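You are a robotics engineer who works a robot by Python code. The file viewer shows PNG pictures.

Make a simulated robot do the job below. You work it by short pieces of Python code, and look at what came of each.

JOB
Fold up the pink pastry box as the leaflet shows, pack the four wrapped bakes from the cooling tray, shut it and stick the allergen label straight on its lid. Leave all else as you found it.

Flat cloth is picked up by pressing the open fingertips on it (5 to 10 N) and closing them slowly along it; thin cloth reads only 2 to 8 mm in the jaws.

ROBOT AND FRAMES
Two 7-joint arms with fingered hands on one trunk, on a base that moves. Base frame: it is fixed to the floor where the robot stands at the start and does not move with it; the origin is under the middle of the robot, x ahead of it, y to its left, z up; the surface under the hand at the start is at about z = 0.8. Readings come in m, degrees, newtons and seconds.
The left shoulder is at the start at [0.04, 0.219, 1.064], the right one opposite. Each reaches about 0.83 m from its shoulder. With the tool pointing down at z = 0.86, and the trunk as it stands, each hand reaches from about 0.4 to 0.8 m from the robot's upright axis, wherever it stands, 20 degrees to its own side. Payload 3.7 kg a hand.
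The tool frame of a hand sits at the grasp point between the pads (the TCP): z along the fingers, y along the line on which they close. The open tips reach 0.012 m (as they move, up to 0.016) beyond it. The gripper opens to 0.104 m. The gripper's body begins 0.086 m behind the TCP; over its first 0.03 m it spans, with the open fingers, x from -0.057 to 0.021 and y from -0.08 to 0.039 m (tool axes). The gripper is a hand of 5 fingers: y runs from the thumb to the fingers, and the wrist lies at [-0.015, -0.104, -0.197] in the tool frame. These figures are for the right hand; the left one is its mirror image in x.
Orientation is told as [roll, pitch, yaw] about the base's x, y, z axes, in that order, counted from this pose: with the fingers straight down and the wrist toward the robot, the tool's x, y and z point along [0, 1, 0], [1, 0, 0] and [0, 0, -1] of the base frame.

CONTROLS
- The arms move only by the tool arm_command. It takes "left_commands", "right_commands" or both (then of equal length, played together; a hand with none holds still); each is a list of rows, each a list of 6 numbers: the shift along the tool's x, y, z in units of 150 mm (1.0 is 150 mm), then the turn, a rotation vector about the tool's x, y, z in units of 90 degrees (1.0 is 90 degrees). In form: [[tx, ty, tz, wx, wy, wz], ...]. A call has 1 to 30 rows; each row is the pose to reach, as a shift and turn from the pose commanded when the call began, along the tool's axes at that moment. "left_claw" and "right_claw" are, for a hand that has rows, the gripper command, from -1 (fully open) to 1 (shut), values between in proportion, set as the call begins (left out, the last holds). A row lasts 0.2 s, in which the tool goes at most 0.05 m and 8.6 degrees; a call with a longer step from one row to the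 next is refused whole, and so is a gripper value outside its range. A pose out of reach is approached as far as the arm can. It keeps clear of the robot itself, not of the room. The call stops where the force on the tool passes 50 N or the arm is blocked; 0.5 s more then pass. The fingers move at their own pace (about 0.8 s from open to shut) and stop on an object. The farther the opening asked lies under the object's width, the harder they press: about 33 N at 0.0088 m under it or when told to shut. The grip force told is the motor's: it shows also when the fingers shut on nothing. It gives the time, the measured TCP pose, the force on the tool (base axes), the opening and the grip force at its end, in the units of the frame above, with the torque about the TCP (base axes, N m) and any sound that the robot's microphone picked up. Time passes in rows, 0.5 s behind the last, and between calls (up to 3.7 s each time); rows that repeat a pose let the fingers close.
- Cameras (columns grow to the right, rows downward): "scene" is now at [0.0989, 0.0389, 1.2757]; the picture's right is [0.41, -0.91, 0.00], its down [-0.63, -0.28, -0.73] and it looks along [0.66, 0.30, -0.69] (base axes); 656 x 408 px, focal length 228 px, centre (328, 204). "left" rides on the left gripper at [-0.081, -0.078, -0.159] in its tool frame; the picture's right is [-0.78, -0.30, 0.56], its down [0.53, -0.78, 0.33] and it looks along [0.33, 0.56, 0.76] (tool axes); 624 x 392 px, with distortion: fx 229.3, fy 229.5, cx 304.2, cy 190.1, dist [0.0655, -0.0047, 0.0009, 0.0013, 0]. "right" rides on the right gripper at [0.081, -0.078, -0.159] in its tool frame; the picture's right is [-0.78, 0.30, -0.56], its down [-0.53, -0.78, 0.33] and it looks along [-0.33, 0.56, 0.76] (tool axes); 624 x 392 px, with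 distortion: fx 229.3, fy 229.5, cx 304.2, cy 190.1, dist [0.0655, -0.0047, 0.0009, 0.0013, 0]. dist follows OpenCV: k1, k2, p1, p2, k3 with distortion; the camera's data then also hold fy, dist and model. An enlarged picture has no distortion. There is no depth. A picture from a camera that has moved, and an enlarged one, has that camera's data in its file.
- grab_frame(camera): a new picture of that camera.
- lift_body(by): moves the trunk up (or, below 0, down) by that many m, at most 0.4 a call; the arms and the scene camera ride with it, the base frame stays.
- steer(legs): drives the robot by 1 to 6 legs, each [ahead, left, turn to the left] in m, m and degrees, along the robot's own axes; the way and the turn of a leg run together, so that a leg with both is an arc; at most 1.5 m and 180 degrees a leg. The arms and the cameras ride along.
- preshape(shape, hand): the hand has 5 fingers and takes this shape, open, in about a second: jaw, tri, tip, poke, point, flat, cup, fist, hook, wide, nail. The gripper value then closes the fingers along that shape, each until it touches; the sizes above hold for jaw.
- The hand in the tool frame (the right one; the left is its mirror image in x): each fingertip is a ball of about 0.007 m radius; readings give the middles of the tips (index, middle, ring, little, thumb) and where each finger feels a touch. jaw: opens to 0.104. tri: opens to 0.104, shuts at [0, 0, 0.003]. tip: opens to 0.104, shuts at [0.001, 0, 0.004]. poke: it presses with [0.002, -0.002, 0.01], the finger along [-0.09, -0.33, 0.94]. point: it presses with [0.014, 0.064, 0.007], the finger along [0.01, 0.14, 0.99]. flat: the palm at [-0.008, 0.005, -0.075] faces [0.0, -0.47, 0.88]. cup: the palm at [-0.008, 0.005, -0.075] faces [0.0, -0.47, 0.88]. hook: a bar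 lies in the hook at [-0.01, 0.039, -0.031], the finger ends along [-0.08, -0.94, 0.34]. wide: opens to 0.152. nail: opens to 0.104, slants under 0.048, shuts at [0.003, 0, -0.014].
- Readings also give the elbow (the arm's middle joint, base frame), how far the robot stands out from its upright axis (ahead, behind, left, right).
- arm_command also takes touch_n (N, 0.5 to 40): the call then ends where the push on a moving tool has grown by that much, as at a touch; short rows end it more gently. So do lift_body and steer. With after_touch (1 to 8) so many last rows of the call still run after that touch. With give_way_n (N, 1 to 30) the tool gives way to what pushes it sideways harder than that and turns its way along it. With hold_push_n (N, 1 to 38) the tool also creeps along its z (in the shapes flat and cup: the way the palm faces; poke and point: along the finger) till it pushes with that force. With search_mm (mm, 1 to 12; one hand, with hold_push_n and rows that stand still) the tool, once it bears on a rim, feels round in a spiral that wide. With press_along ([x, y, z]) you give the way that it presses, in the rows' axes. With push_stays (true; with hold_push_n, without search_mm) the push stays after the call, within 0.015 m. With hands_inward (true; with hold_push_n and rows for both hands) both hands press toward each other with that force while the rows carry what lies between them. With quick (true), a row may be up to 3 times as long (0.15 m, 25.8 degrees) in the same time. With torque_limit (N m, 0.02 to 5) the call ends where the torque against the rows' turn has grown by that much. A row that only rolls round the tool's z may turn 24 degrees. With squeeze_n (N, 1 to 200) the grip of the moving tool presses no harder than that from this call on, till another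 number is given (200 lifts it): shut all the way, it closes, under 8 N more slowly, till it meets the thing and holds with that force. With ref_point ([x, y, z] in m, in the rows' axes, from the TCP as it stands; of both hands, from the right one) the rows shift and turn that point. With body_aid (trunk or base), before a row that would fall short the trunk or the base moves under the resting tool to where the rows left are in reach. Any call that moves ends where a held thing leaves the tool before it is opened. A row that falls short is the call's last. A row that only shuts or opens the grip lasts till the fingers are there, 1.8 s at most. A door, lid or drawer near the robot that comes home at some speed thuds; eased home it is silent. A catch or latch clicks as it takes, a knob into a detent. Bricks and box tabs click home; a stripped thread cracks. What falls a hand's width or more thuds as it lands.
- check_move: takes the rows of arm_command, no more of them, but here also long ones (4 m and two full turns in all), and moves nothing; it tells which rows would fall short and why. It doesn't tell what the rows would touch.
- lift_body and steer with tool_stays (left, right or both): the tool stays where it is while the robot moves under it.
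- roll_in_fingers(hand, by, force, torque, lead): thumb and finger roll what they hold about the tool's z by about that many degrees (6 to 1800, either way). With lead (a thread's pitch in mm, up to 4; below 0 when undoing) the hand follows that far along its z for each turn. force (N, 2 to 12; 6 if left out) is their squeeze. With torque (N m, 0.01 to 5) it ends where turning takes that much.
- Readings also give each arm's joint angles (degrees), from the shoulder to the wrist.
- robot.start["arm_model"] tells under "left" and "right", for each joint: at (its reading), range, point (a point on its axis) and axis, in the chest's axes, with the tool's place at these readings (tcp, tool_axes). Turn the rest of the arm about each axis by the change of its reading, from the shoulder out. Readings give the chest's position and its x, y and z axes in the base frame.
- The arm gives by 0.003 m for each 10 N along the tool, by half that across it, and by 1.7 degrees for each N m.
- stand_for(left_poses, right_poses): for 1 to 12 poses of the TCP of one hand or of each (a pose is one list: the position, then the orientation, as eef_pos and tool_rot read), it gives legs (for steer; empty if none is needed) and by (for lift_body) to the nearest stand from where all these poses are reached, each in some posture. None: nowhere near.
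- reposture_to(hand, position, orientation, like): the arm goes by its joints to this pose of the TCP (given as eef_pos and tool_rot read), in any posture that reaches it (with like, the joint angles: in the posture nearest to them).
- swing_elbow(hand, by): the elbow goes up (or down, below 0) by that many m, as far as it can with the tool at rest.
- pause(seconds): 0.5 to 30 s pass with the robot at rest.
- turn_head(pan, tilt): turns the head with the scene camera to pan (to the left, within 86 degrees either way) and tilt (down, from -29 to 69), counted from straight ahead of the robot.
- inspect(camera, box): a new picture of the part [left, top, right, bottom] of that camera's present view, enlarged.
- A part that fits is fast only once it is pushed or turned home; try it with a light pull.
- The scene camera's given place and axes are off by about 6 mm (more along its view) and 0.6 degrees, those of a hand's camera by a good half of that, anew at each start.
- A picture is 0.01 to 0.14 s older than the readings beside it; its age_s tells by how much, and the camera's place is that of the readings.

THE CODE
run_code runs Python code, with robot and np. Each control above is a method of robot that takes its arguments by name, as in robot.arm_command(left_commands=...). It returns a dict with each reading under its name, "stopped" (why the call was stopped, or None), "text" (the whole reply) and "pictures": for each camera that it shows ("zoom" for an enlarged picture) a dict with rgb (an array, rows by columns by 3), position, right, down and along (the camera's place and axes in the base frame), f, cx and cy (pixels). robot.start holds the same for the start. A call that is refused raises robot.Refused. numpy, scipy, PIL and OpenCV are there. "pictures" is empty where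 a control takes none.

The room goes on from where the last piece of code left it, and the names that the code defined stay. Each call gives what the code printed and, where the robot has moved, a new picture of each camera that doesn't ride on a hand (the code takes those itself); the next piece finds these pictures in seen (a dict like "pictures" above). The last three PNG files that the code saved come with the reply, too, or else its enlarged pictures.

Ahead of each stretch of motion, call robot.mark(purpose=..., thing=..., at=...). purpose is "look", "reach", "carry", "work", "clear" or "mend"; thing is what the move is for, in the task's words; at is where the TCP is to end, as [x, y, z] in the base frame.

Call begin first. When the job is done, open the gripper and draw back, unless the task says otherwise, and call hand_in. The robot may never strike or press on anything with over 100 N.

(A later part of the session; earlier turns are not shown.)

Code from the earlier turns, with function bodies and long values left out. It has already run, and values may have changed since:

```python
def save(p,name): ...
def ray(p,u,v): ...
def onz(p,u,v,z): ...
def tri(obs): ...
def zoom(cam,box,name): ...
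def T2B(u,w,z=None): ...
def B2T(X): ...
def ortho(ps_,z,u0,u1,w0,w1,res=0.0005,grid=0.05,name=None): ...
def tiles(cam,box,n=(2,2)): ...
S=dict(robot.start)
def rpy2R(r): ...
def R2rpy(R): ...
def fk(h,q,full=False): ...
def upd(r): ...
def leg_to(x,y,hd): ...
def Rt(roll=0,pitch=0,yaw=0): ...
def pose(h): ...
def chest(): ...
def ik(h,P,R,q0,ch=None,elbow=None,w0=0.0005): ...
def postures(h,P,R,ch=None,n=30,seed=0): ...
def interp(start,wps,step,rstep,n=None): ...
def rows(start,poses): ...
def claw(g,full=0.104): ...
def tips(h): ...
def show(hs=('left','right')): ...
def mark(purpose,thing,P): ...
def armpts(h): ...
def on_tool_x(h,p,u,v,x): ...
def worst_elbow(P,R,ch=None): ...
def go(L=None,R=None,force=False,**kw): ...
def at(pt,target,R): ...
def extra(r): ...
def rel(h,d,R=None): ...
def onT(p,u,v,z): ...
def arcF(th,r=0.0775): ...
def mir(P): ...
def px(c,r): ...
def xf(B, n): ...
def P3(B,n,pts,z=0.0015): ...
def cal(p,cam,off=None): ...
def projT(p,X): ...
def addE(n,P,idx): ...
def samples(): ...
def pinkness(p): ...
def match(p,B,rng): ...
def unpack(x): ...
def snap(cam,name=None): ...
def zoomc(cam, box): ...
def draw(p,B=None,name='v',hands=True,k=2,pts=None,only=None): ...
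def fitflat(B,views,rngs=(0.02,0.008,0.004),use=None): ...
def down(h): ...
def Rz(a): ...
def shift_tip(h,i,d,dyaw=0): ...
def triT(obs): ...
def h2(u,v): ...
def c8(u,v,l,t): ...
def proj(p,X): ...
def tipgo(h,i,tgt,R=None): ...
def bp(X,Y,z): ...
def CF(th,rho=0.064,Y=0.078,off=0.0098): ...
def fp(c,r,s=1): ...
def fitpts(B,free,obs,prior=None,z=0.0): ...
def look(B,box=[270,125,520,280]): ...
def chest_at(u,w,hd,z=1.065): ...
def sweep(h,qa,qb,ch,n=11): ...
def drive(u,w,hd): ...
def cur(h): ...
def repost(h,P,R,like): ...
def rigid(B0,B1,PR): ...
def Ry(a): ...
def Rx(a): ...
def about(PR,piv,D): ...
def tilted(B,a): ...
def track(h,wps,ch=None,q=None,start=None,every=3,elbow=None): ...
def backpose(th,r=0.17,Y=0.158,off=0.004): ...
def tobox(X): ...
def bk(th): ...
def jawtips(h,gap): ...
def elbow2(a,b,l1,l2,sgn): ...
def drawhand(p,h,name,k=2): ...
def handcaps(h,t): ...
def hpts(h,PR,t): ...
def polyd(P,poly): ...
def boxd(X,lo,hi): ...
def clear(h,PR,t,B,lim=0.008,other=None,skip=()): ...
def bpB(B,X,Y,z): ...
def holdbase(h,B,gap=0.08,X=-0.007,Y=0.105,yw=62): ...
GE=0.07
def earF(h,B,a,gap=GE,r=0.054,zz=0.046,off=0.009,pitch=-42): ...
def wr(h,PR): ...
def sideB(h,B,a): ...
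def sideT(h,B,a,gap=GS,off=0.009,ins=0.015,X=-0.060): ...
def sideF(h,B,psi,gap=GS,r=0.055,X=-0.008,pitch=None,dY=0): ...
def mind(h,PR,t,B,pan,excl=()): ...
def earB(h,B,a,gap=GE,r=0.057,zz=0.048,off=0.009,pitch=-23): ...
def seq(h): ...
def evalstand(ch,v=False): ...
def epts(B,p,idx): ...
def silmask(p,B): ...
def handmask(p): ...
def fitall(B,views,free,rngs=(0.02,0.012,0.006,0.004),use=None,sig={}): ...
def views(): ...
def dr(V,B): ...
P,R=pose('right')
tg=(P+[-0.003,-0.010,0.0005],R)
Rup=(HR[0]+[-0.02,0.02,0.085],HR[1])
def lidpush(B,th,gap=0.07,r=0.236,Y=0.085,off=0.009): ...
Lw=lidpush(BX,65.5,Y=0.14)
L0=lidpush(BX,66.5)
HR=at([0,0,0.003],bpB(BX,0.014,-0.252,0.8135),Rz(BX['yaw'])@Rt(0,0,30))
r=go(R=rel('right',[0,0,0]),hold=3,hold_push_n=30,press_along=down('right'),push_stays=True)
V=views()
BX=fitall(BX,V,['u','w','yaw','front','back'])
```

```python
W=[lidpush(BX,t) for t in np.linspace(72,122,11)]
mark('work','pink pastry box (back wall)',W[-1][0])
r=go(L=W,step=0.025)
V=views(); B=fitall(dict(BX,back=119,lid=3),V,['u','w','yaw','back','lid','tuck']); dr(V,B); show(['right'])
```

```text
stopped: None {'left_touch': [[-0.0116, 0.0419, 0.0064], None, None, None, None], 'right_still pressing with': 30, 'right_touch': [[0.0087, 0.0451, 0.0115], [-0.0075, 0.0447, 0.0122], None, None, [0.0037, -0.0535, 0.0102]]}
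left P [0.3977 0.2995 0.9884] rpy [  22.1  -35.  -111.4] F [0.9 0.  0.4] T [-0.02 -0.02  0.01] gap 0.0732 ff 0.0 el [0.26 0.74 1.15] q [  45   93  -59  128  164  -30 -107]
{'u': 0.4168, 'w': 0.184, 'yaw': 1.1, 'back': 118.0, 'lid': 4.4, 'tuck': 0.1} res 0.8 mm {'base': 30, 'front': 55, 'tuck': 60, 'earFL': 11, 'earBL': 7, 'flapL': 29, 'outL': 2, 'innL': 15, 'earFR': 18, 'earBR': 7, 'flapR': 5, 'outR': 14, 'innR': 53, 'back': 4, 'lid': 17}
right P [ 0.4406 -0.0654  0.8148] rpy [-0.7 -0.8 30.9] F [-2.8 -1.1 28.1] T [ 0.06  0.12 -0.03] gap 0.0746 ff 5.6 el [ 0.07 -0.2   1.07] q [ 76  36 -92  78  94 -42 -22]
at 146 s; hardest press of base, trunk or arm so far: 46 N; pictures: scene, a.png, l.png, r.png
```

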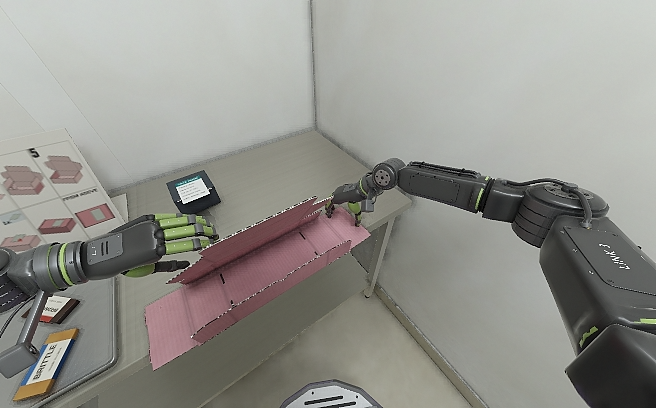

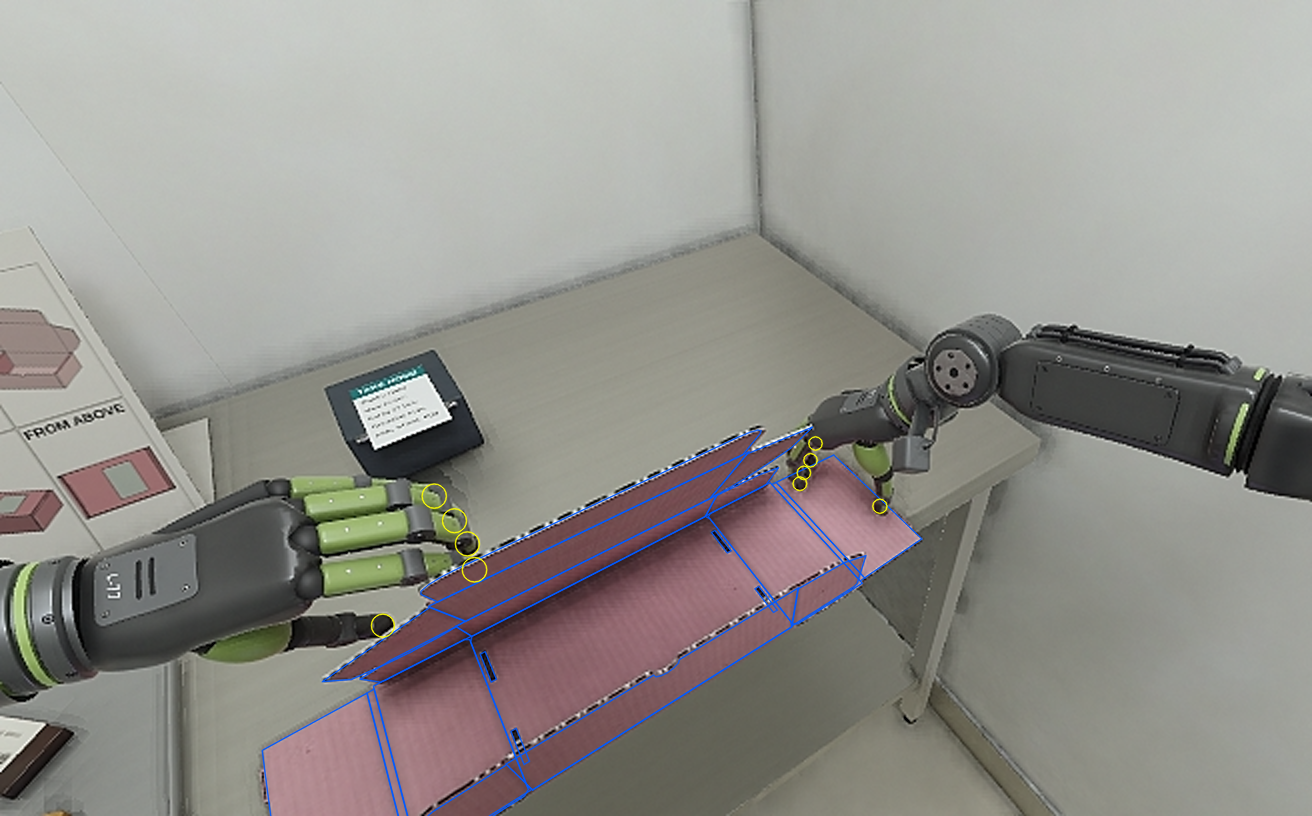

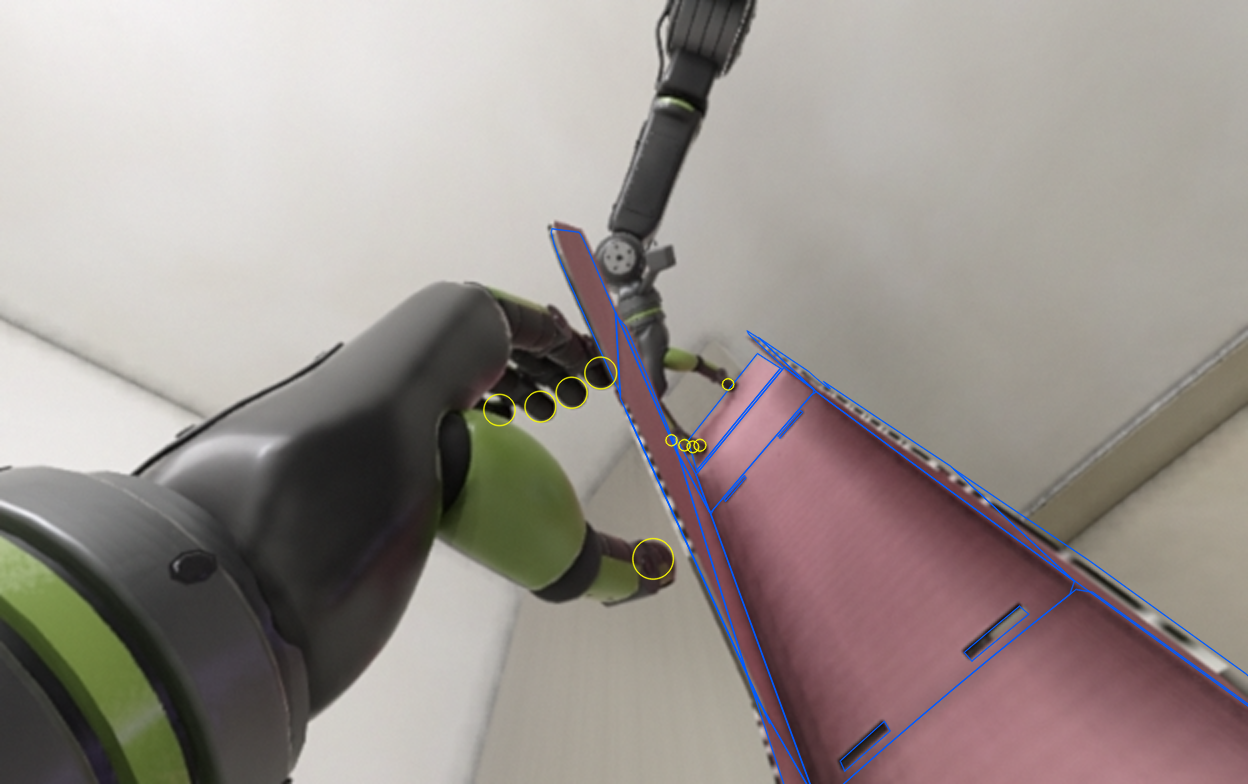

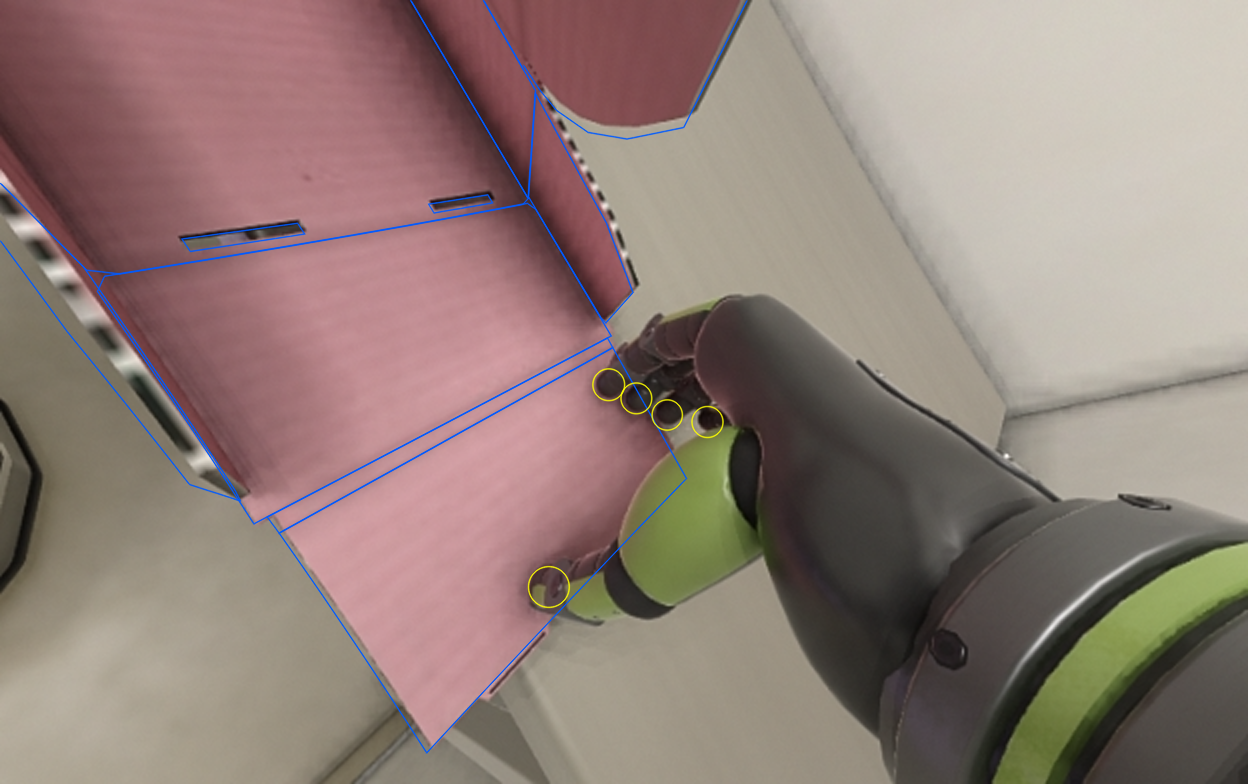

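```python
W=[lidpush(BX,t) for t in (126,130,135,135.3,130,122,114,106,98,90,82,76)]
mark('work','pink pastry box (back wall)',W[2][0])
r=go(L=W[:3],step=0.02,quiet=True)
V=views(); B=fitall(dict(BX,back=131,lid=4),V,['back','lid'])
r=go(L=W[4:],step=0.035)
V=views(); BX=fitall(dict(BX,back=87,lid=1),V,['u','w','yaw','front','back','lid']); dr(V,BX)
```

```text
stopped: None {'left_touch': [[-0.0104, 0.0408, 0.0054], None, None, None, None], 'right_still pressing with': 30, 'right_touch': [[0.0086, 0.0448, 0.011], [-0.0072, 0.0437, 0.012], None, None, [0.004, -0.0544, 0.0096]]}
{'back': 128.8, 'lid': 10.6} res 0.8 mm {'base': 85, 'front': 67, 'back': 35, 'lid': 48, 'earFL': 13, 'outL': 10, 'innL': 4, 'earFR': 29, 'earBR': 15, 'flapR': 12, 'outR': 30, 'innR': 61, 'earBL': 3, 'flapL': 9}
stopped: None {'right_still pressing with': 30, 'right_touch': [[0.0106, 0.0453, 0.0116], [-0.0074, 0.0437, 0.0107], None, None, [0.0035, -0.0534, 0.0096]]}
left P [0.5615 0.3047 0.9965] rpy [-30.2 -39.3 -78.8] F [-0.3 -0.   0.1] T [-0.01 -0.01 -0.03] gap 0.0717 ff 0.1 el [0.38 0.64 1.08] q [ 67  63 -70  69 162 -71 -68]
{'u': 0.4167, 'w': 0.184, 'yaw': 1.1, 'front': 84.2, 'back': 89.7, 'lid': 2.2} res 0.7 mm {'base': 34, 'front': 56, 'tuck': 72, 'earFL': 2, 'earBL': 13, 'flapL': 27, 'outL': 2, 'innL': 15, 'earFR': 32, 'earBR': 23, 'flapR': 42, 'outR': 21, 'innR': 45, 'back': 3, 'lid': 3}
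at 149 s; hardest press of base, trunk or arm so far: 46 N; pictures: scene, a.png, l.png, r.png
```

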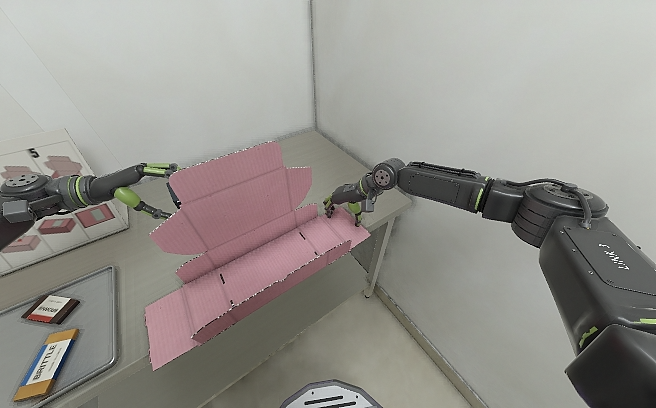

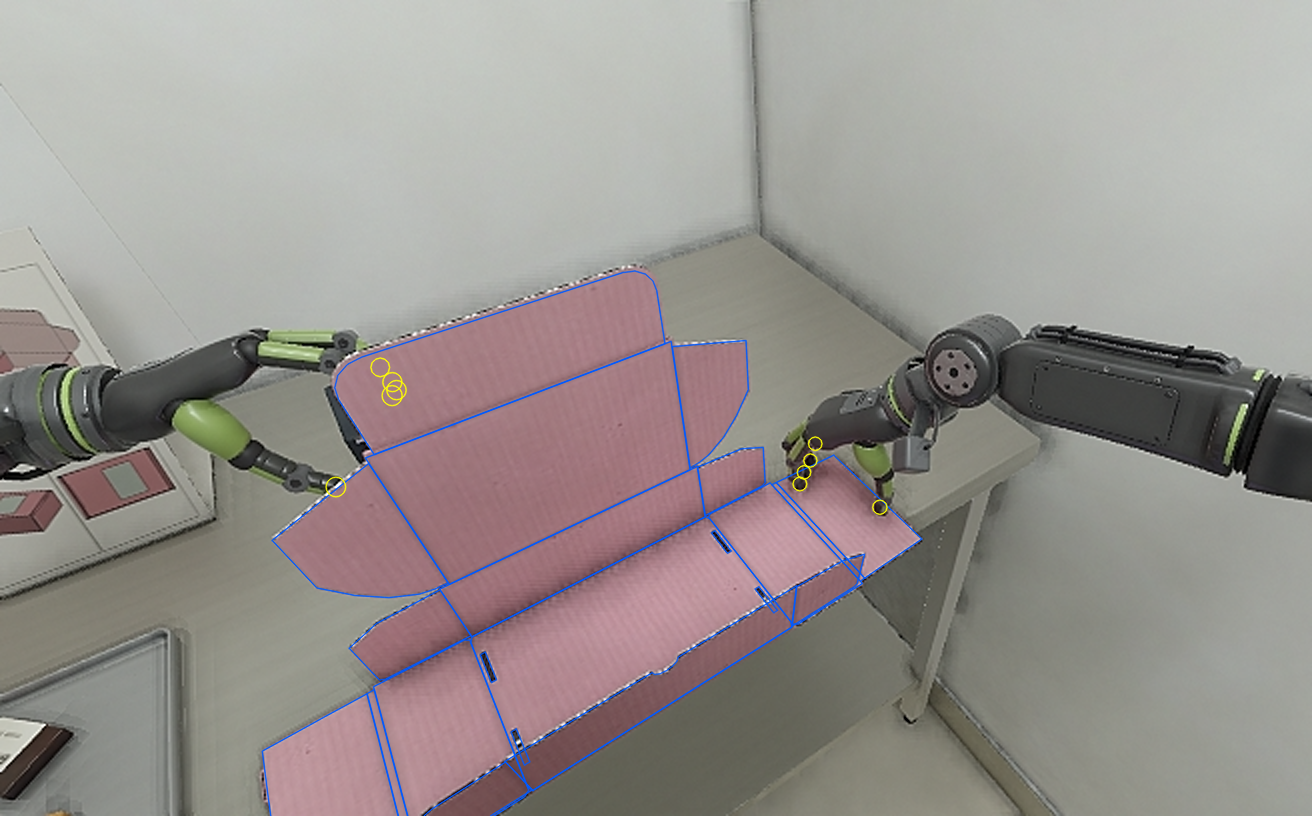

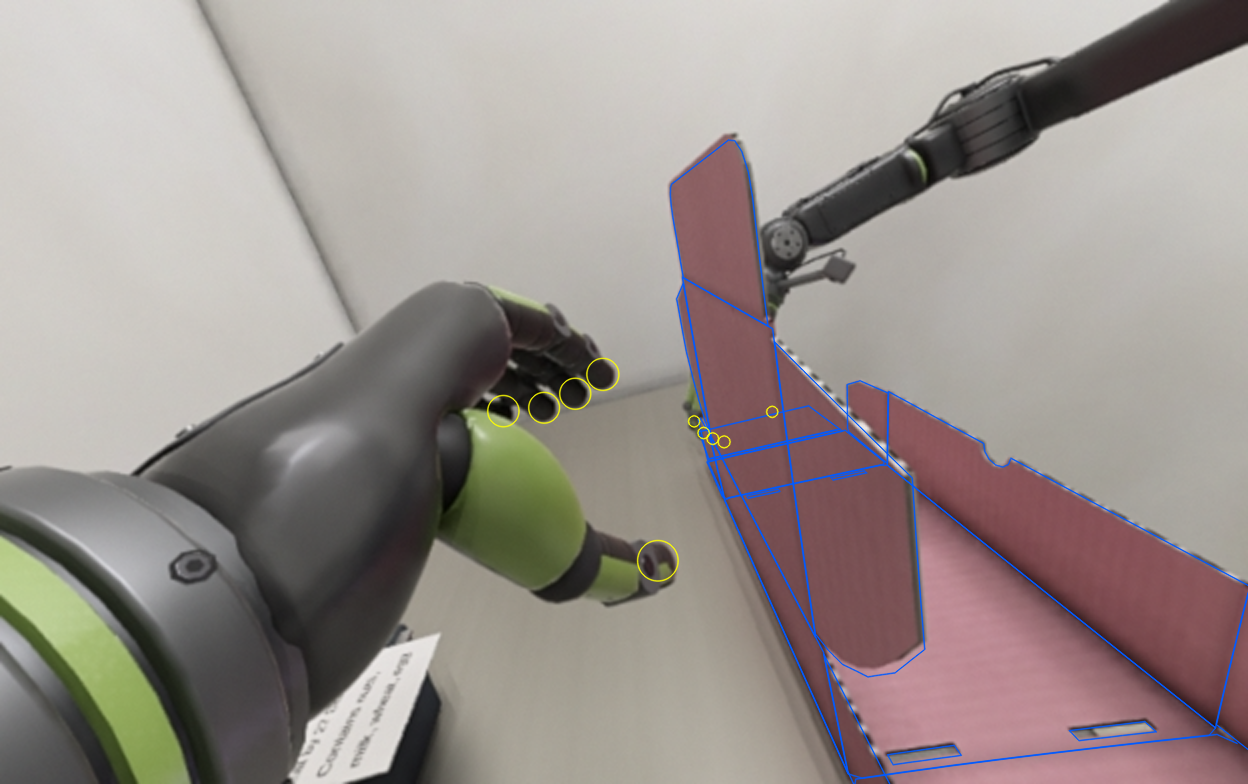

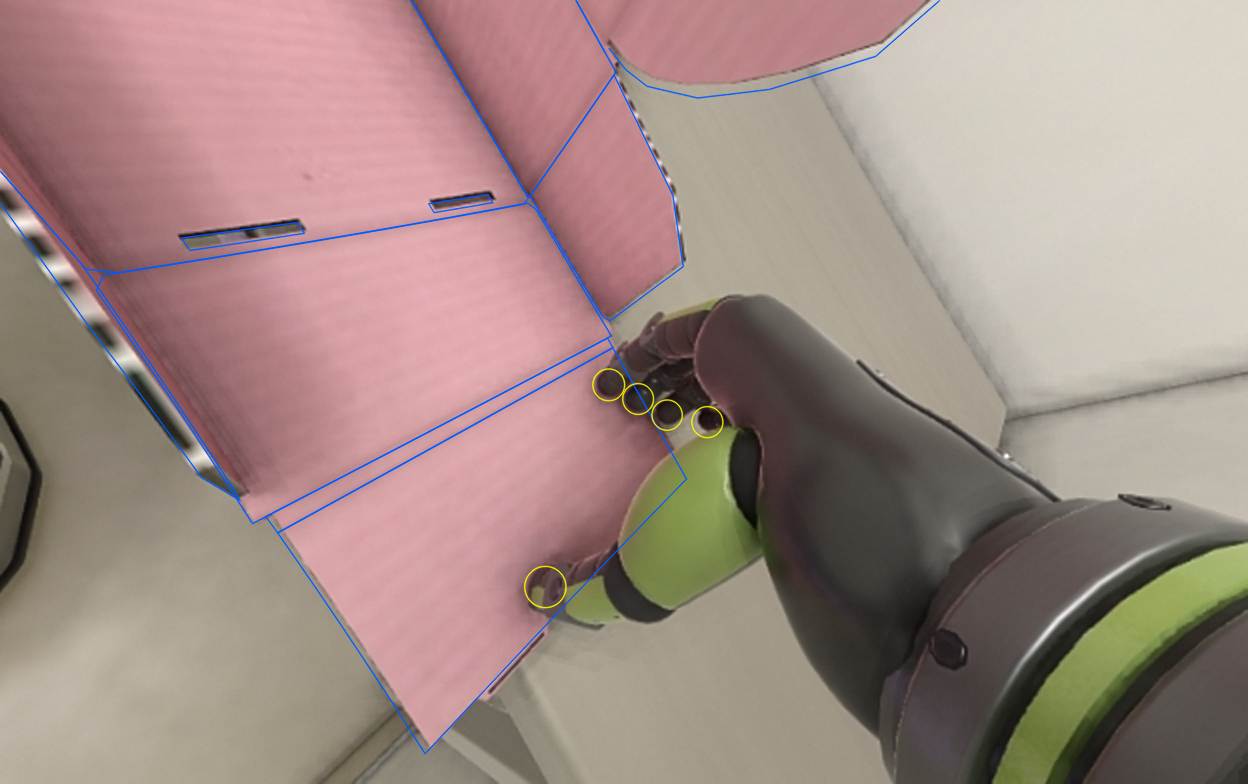

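```python
def tj(h,g): return jawtips(h,g)
B=dict(BX,back=88,lid=1.5)
for Y,yw,X in ((0.075,70,-0.006),(0.08,60,-0.002),(0.085,75,-0.010)):
    H2=holdbase('right',B,X=X,Y=Y,yw=yw); T=tj('right',0.08)@H2[1].T+H2[0]
    print(Y,yw,np.round(T,3).tolist()); print('  rest',clear('right',H2,tj('right',0.08),B,0.03,skip=('table','base','outR')))
    print('  fwd ',clear('right',H2,tj('right',0.08),dict(B,back=100),0.01,skip=('table','base','outR')))
    for a in (100,132): print('  FL',clear('left',earF('left',B,a),tj('left',GE),dict(B,earFL=a),0.03,other=('right',H2,tj('right',0.08))),'| BL',clear('left',earB('left',B,a),tj('left',GE),dict(B,earBL=a),0.02,other=('right',H2,tj('right',0.08))))
```

```text
0.075 70 [[0.422, 0.155, 0.81], [0.438, 0.15, 0.809], [0.454, 0.145, 0.813], [0.468, 0.139, 0.83], [0.397, 0.063, 0.811]]
  rest little1/back:16 little2/back:18 little1/lid:19 little2/lid:21 palm/lid:24 palm/back:26 ring1/back:28
  fwd  little1/back:2 little2/back:4 little1/lid:4 palm/lid:4 little2/lid:7
  FL thumb2/earFL:0 thumb1/earFL:22 thenar/earFL:30 | BL index2/earBL:-3 middle2/earBL:8 index1/earBL:9 middle1/earBL:12 thumb1/earFL:15 thumb2/outL:15 ring1/flapL:16
  FL thumb2/earFL:0 thumb1/earFL:15 thenar/earFL:21 thenar/front:30 | BL index2/earBL:-4 middle2/earBL:0 ring2/earBL:7 middle1/earBL:8 index1/earBL:10 ring1/flapL:13 thumb2/outL:13
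0.08 60 [[0.434, 0.148, 0.81], [0.449, 0.14, 0.809], [0.464, 0.133, 0.813], [0.476, 0.124, 0.83], [0.393, 0.062, 0.811]]
  rest little1/back:7 little2/back:9 little1/lid:11 little2/lid:13 ring1/back:15 ring2/back:17 palm/lid:19
  fwd  little1/back:-7 little2/back:-5 little1/lid:-4 palm/lid:-1 little2/lid:3 ring1/back:4 ring2/back:6
  FL thumb2/earFL:0 thumb1/earFL:22 thenar/earFL:30 | BL index2/earBL:-3 middle2/earBL:8 index1/earBL:9 middle1/earBL:12 thumb1/earFL:15 thumb2/outL:15 ring1/flapL:16
  FL thumb2/earFL:0 thumb1/earFL:15 thenar/earFL:21 thenar/front:30 | BL index2/earBL:-4 middle2/earBL:0 ring2/earBL:7 middle1/earBL:8 index1/earBL:10 ring1/flapL:13 thumb2/outL:13
0.085 75 [[0.414, 0.146, 0.81], [0.43, 0.142, 0.809], [0.447, 0.139, 0.813], [0.461, 0.133, 0.83], [0.397, 0.052, 0.811]]
  rest little1/back:24 little2/back:26 little1/lid:26 little2/lid:28 palm/lid:29
  fwd  palm/lid:9 little1/back:10
  FL thumb2/earFL:0 thumb1/earFL:22 thenar/earFL:30 | BL index2/earBL:-3 middle2/earBL:8 index1/earBL:9 middle1/earBL:12 thumb1/earFL:15 thumb2/outL:15 ring1/flapL:16
  FL thumb2/earFL:0 thumb1/earFL:15 thenar/earFL:21 thenar/front:30 | BL index2/earBL:-4 middle2/earBL:0 ring2/earBL:7 middle1/earBL:8 index1/earBL:10 ring1/flapL:13 thumb2/outL:13
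at 149 s; hardest press of base, trunk or arm so far: 46 N; pictures: none, as the robot has not moved
```

```python
def pathclear(h,W,g,B,lim=0.01,n=10,other=None,skip=(),start=None):
    st=start or cur(h)
    for i,PR in enumerate(interp(st,W,0.02,5,n)):
        s=clear(h,PR,tj(h,g),B,lim,other=other,skip=skip)
        if s: print(h[0],i,np.round(PR[0],3),s)
def up(PR,d): return (PR[0]+np.array(d if np.ndim(d) else [0,0,d],float),PR[1])
H2=holdbase('right',B,X=-0.007,Y=0.072,yw=72); H2=up(H2,0.004)
P,R=pose('right')
WR=[(P+[-0.008,0,0.025],R),(np.array([0.412,-0.01,0.845]),Rt(0,0,60)),up(H2,0.022)]
E0=earB('left',B,-10)
WL=[(np.array([0.555,0.40,0.96]),Rt(-28,-33,-72)),up(E0,[0.015,0.015,0.035])]
print(np.round(E0[0],3),np.round(R2rpy(E0[1])))
pathclear('right',WR,0.08,B,0.012); pathclear('left',WL+[E0],0.07,B,0.015,n=14)
r=go(L=WL,R=WR,check=True)
```

```text
[0.495 0.399 0.84 ] [-14. -14. -54.]
r 0 [ 0.435 -0.066  0.832] index1/earBR:10
l 13 [0.495 0.399 0.84 ] index2/earBL:10
8 every row is in reach
left fingertips at the last pose, as now bent (base frame): [[0.39, 0.516, 0.886], [0.401, 0.529, 0.882], [0.412, 0.541, 0.882], [0.421, 0.556, 0.891], [0.328, 0.57, 0.864]]
right fingertips at the last pose, as now bent (base frame): [[0.348, 0.269, 0.824], [0.365, 0.271, 0.825], [0.381, 0.272, 0.827], [0.396, 0.272, 0.84], [0.354, 0.179, 0.826]]
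at 149 s; hardest press of base, trunk or arm so far: 46 N; pictures: scene
```

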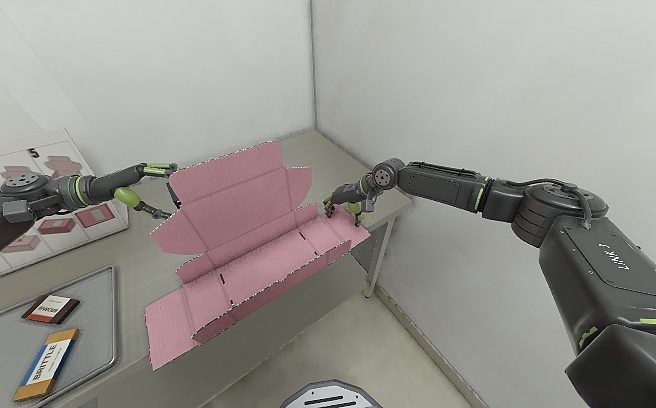

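```python
H2=holdbase('right',B,gap=0.075,X=-0.007,Y=0.072,yw=72); H2=up(H2,0.004)
P,R=cur('right'); WR=[(P+[0,0,0.028],R),(np.array([0.412,-0.01,0.85]),Rt(0,0,60)),up(H2,0.028)]
mark('reach','pink pastry box (back-left ear)',WL[-1][0])
r=go(L=WL,R=WR,step=0.035)
def drive2(u,w,hd,**kw):
    g=T2B(u,w,0); r=upd(robot.steer(legs=[leg_to(g[0],g[1],17.4+hd)],**kw)); extra(r); print('chest',np.round(chest()[0],3),S['robot x, y, heading'],S['stands out']); show(); return r
r=drive2(0.01,0.305,-9,tool_stays='both')
draw(snap('scene'),BX,'s')
```

```text
stopped: stopped in row 3 (right hand): the held thing left the tool; the commanded pose is now the measured one {}
left P [0.5614 0.3343 0.9858] rpy [-29.3 -37.2 -76.5] F [-0.  -0.4  0.3] T [ 0.    0.   -0.01] gap 0.0716 ff 0.1 el [0.36 0.66 1.08] q [ 60  67 -62  72 159 -70 -67]
right P [ 0.4358 -0.0636  0.8218] rpy [ 0.  -0.1 34. ] F [-0.3 -0.4 -0.2] T [ 0.01 -0.01  0.  ] gap 0.0736 ff 0.0 el [ 0.07 -0.2   1.08] q [ 77  36 -91  79  96 -45 -24]
chest [0.013 0.305 1.14 ] [-0.0814, 0.2927, 8.1] [0.625, 0.357, 0.475, 0.576]
left P [0.5614 0.3299 0.9861] rpy [-29.6 -37.2 -76.5] F [0.  0.1 0.9] T [ 0.04 -0.02  0.  ] gap 0.0716 ff 0.2 el [0.36 0.66 1.06] q [ 69  39 -67  61 150 -72 -62]
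right P [ 0.4335 -0.067   0.8204] rpy [-0.2 -0.2 33.8] F [-0.6 -0.2 -0.6] T [ 0.02  0.   -0.01] gap 0.0736 ff 0.0 el [ 0.08 -0.22  1.1 ] q [ 73  70 -91 101  92 -38 -18]
at 154 s; hardest press of base, trunk or arm so far: 46 N; pictures: scene, s.png
```

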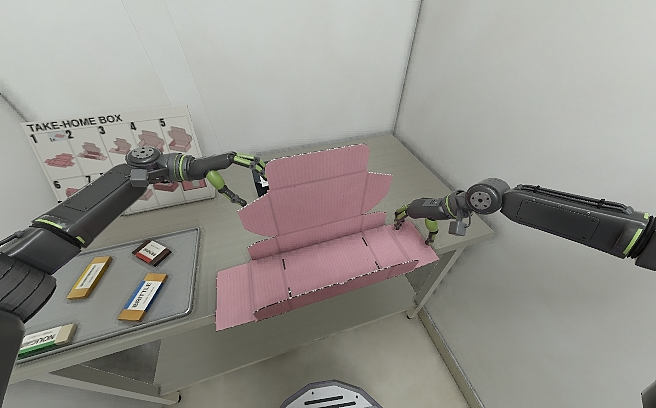

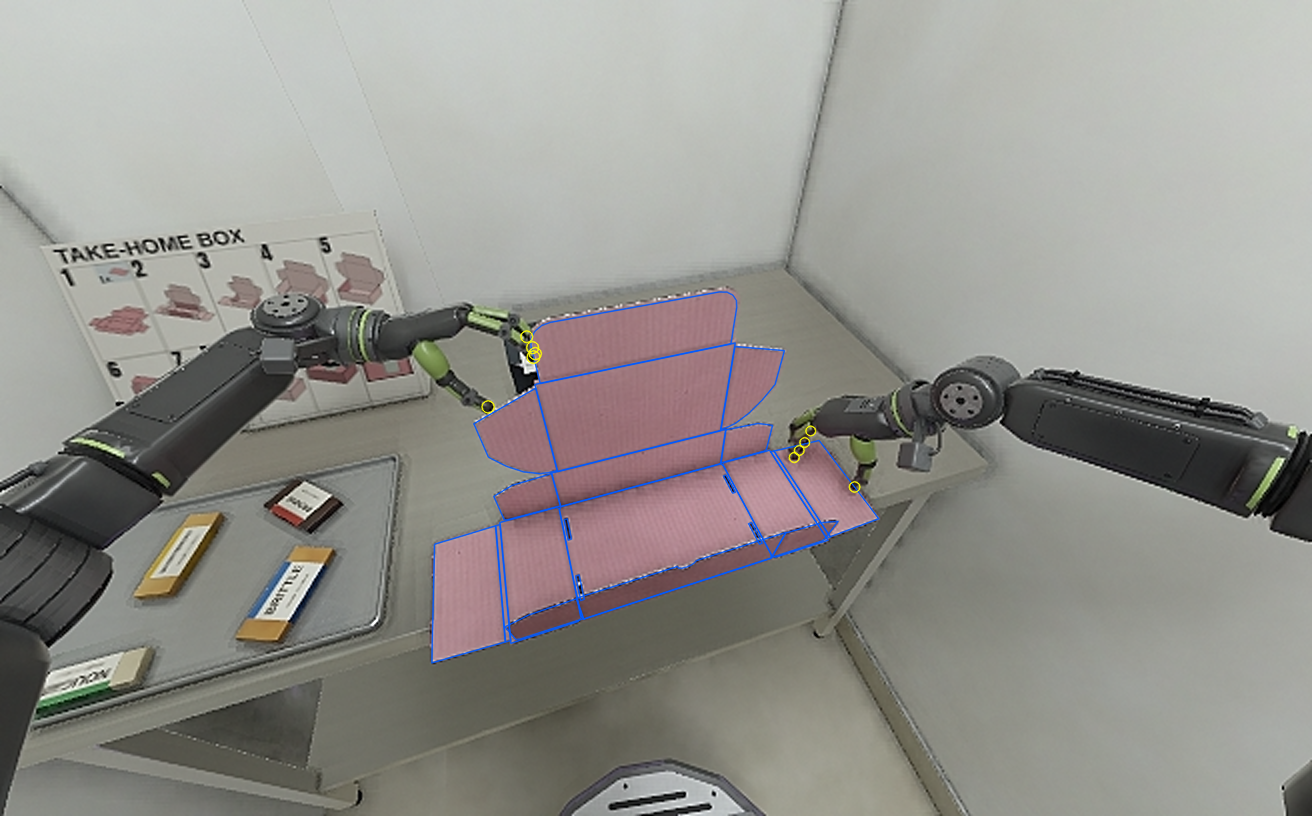

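```python
SB=[190,120,470,350]
V=views(); BX=fitall(BX,V,['u','w','yaw','front','back','lid']); B=dict(BX)
H2=up(holdbase('right',B,gap=0.075,X=-0.007,Y=0.072,yw=72),0.0055)
P,R=cur('right'); WR=[(P+[-0.012,0.01,0.018],Rt(0,0,42)),(np.array([0.412,0.0,0.845]),Rt(0,0,62)),up(H2,0.02),H2]
E0=earB('left',B,-9)
WL=[(np.array([0.555,0.40,0.95]),Rt(-26,-31,-70)),up(E0,[0.012,0.012,0.035]),E0]
pathclear('right',WR,0.075,B,0.01,skip=('base','outR','table')); pathclear('left',WL,0.07,B,0.012,n=14)
r=go(L=WL,R=WR,check=True)
track('left',WL+[earB('left',B,a) for a in (30,60,90,128)],every=4)
```

```text
{'u': 0.4156, 'w': 0.1832, 'yaw': 1.0, 'front': 82.3, 'back': 89.2, 'lid': 2.2} res 0.7 mm {'base': 35, 'front': 57, 'tuck': 71, 'earFL': 11, 'earBL': 17, 'flapL': 29, 'outL': 14, 'innL': 36, 'earFR': 27, 'earBR': 27, 'flapR': 42, 'outR': 20, 'innR': 54, 'back': 7, 'lid': 3}
l 13 [0.492 0.398 0.84 ] index2/earBL:9
8 every row is in reach
left fingertips at the last pose, as now bent (base frame): [[0.376, 0.498, 0.849], [0.387, 0.51, 0.845], [0.398, 0.523, 0.845], [0.407, 0.538, 0.854], [0.314, 0.552, 0.827]]
right fingertips at the last pose, as now bent (base frame): [[0.352, 0.274, 0.816], [0.369, 0.275, 0.816], [0.385, 0.275, 0.82], [0.4, 0.275, 0.833], [0.359, 0.185, 0.818]]
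[ 68  42 -67  64 149 -71 -62] err 0.000 0.0 el [0.35 0.67 1.06] wr [0.619 0.546 1.052] cam [0.524 0.507 1.078]
[ 65  51 -68  71 147 -66 -61] err 0.000 0.0 el [0.32 0.71 1.06] wr [0.591 0.595 1.043] cam [0.5   0.544 1.064]
[ 65  61 -74  91 136 -46 -49] err 0.000 0.0 el [0.29 0.75 1.07] wr [0.528 0.589 1.039] cam [0.448 0.52  1.047]
[ 69  67 -86 106 110 -30 -22] err 0.000 0.0 el [0.27 0.77 1.09] wr [0.468 0.565 1.027] cam [0.401 0.482 1.02 ]
[ 64  69 -88 116  76 -22   9] err 0.000 0.0 el [0.26 0.78 1.08] wr [0.414 0.544 0.999] cam [0.355 0.455 0.988]
[ 42  66 -71 135  19 -44  60] err 0.000 0.0 el [0.24 0.77 1.04] wr [0.32  0.493 0.999] cam [0.285 0.394 0.98 ]
[ 38  50 -72 137   3 -66  66] err 0.000 0.0 el [0.26 0.72 0.97] wr [0.285 0.423 0.992] cam [0.264 0.321 0.969]
[ 38  45 -73 136   0 -70  67] err 0.000 0.0 el [0.27 0.7  0.96] wr [0.281 0.404 0.989] cam [0.264 0.302 0.966]
at 154 s; hardest press of base, trunk or arm so far: 46 N; pictures: scene, 372_zoom.png
```

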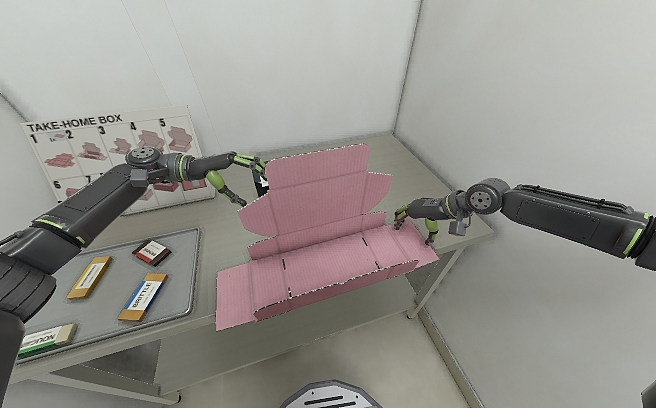

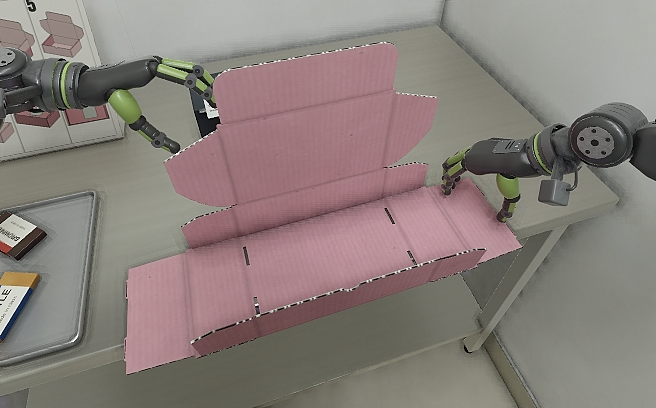

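```python
def ok(r):
    if r.get('stopped'): raise Exception('stopped: '+str(r['stopped']))
    return r
mark('reach','pink pastry box (back-left ear)',E0[0])
r=ok(go(L=WL,R=WR,step=0.032))
r=go(R=rel('right',[0,0,0]),hold=3,hold_push_n=30,press_along=down('right'),push_stays=True)
V=views(); BX=fitall(BX,V,['u','w','yaw','front','back','lid']); dr(V,BX)
```

```text
left P [0.4918 0.4014 0.84  ] rpy [-14.3 -14.5 -54.3] F [-0.2  0.5 -0.6] T [-0.02  0.02 -0.03] gap 0.0716 ff 0.1 el [0.26 0.77 1.07] q [ 58  65 -78 106 102 -29 -20]
right P [0.4107 0.1132 0.8158] rpy [-0.   0.3 72.8] F [ 0.4 -0.7 -0.1] T [ 0.    0.   -0.01] gap 0.0736 ff 0.1 el [ 0.18 -0.18  1.08] q [ 72  51 -90 104  98 -48 -38]
stopped: None {'left_mean force': [0.18, 0.21, 0.02], 'right_mean force': [-1.31, -1.06, 18.18], 'right_still pressing with': 30, 'right_touch': [[0.0098, 0.0471, 0.0116], [-0.0081, 0.043, 0.0109], None, None, [0.004, -0.0522, 0.0111]]}
right P [0.4143 0.1148 0.8131] rpy [-0.5 -0.4 72.9] F [-3.  -1.6 27.9] T [-0.    0.09  0.03] gap 0.0747 ff 0.1 el [ 0.18 -0.18  1.07] q [ 71  50 -90 103  98 -47 -39]
{'u': 0.4162, 'w': 0.1826, 'yaw': 1.1, 'front': 83.6, 'back': 90.1, 'lid': 0.4} res 0.6 mm {'base': 60, 'front': 68, 'lid': 1, 'tuck': 40, 'earFL': 17, 'earBL': 34, 'flapL': 29, 'outL': 20, 'innL': 65, 'earFR': 15, 'flapR': 21, 'outR': 13, 'innR': 19, 'earBR': 2}
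at 158 s; hardest press of base, trunk or arm so far: 46 N; pictures: scene, a.png, l.png, r.png
```

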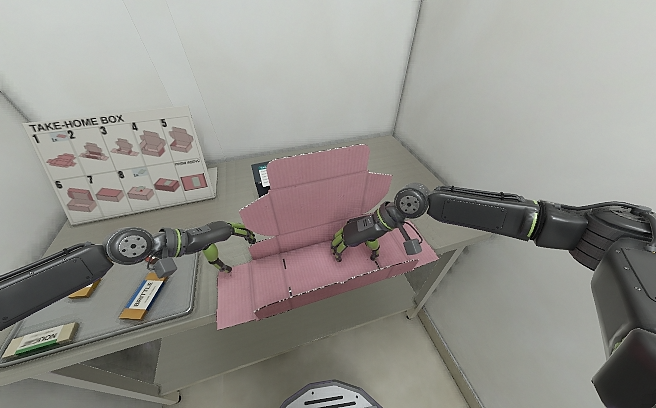

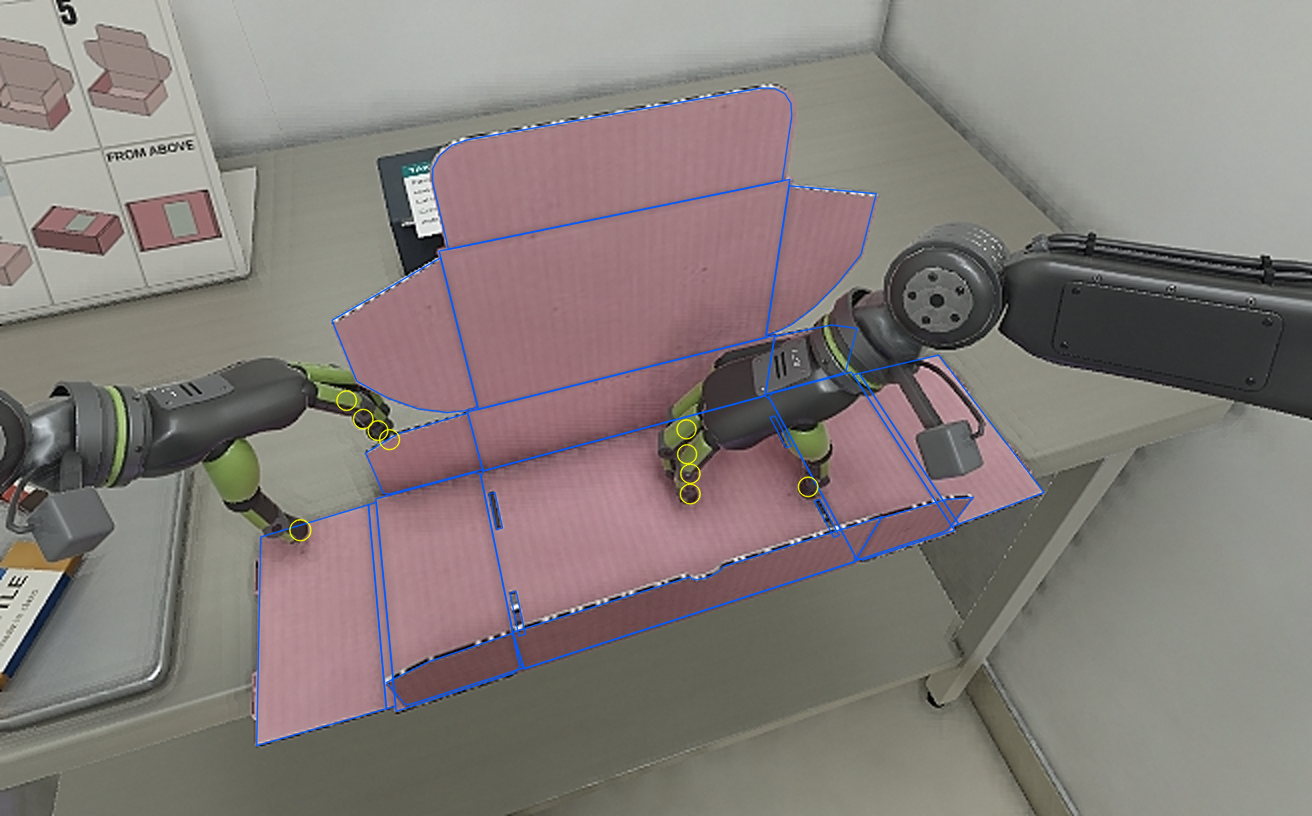

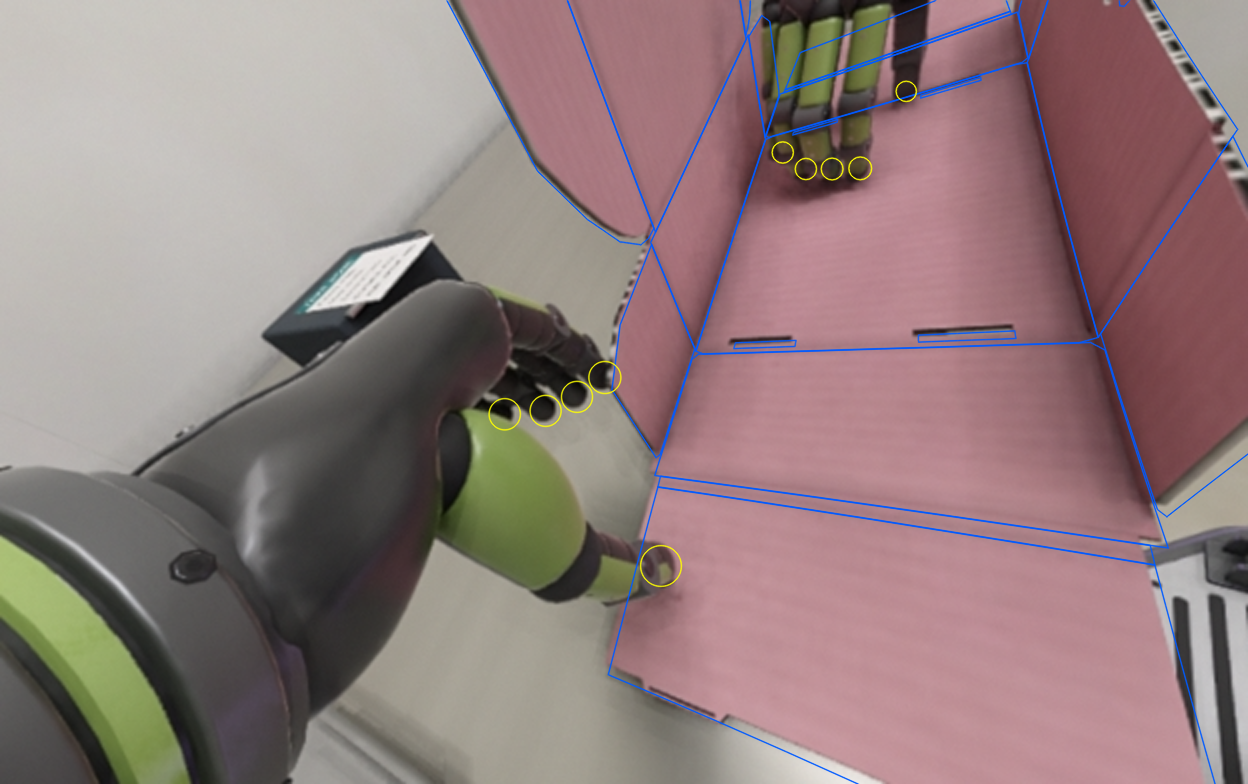

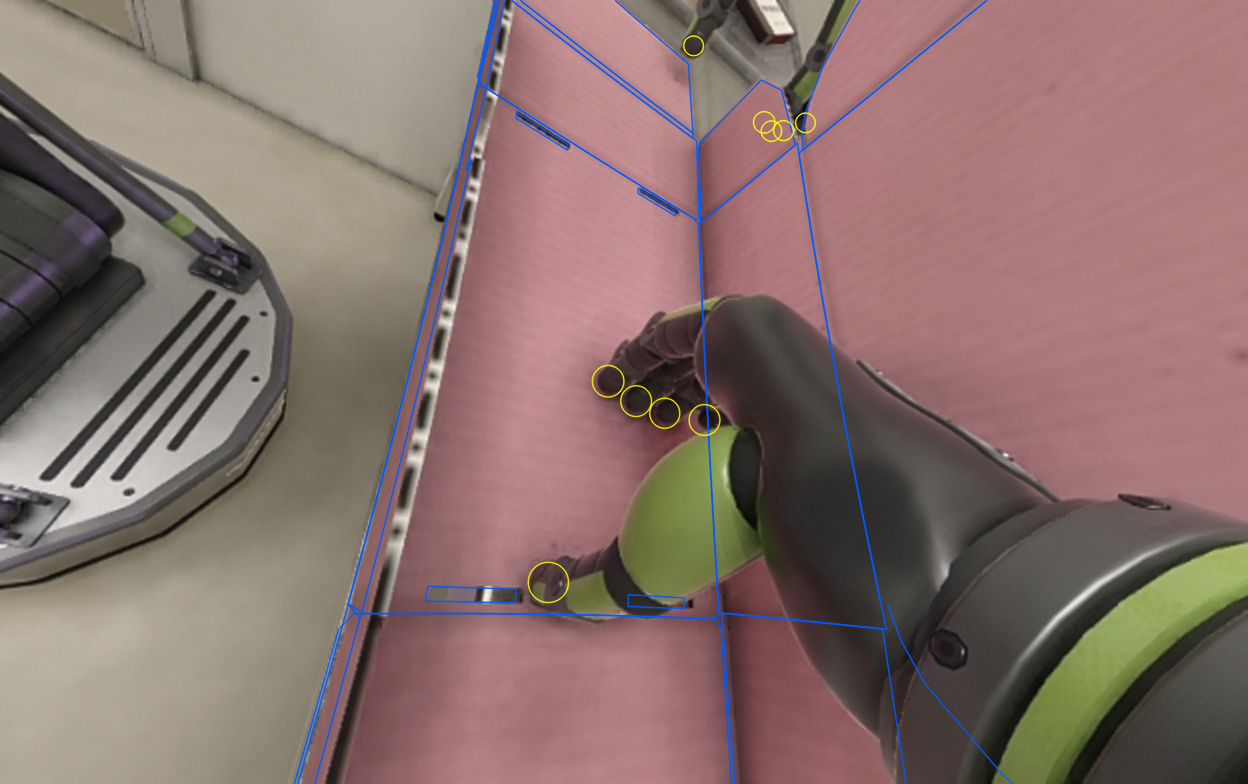

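```python
B=dict(BX,back=90)
W=[earB('left',dict(B,back=np.interp(a,[0,30,75],[92,93,90])),a) for a in (0,12,25,38,50,62,75)]
mark('work','pink pastry box (back-left ear)',W[-1][0])
r=go(L=W,step=0.012,rstep=4)
V=views(); B_=fitall(dict(BX,earBL=72),V,['u','w','yaw','back','lid','earBL']); dr(V,B_)
```

```text
stopped: None {'left_touch': [[-0.0075, 0.0386, 0.0055], None, None, None, None], 'right_still pressing with': 30, 'right_touch': [[0.0095, 0.0467, 0.0109], [-0.0075, 0.0415, 0.0115], None, [-0.0546, 0.022, -0.0835], [0.0009, -0.0504, 0.0119]]}
left P [0.4144 0.3628 0.8413] rpy [ -4.6 -17.  -33.7] F [ 8.6 15.4  2.8] T [-0.21 -0.03  0.66] gap 0.0705 ff 0.0 el [0.24 0.76 1.01] q [ 39  61 -70 137  12 -53  64]
{'u': 0.4119, 'w': 0.1783, 'yaw': 4.1, 'back': 86.8, 'lid': -8.3, 'earBL': 67.5} res 1.4 mm {'base': 32, 'front': 47, 'earBL': 3, 'earFR': 12, 'flapR': 5, 'outR': 12, 'innR': 4, 'earFL': 14, 'outL': 10, 'innL': 13}
at 160 s; hardest press of base, trunk or arm so far: 46 N; pictures: scene, a.png, l.png, r.png
```

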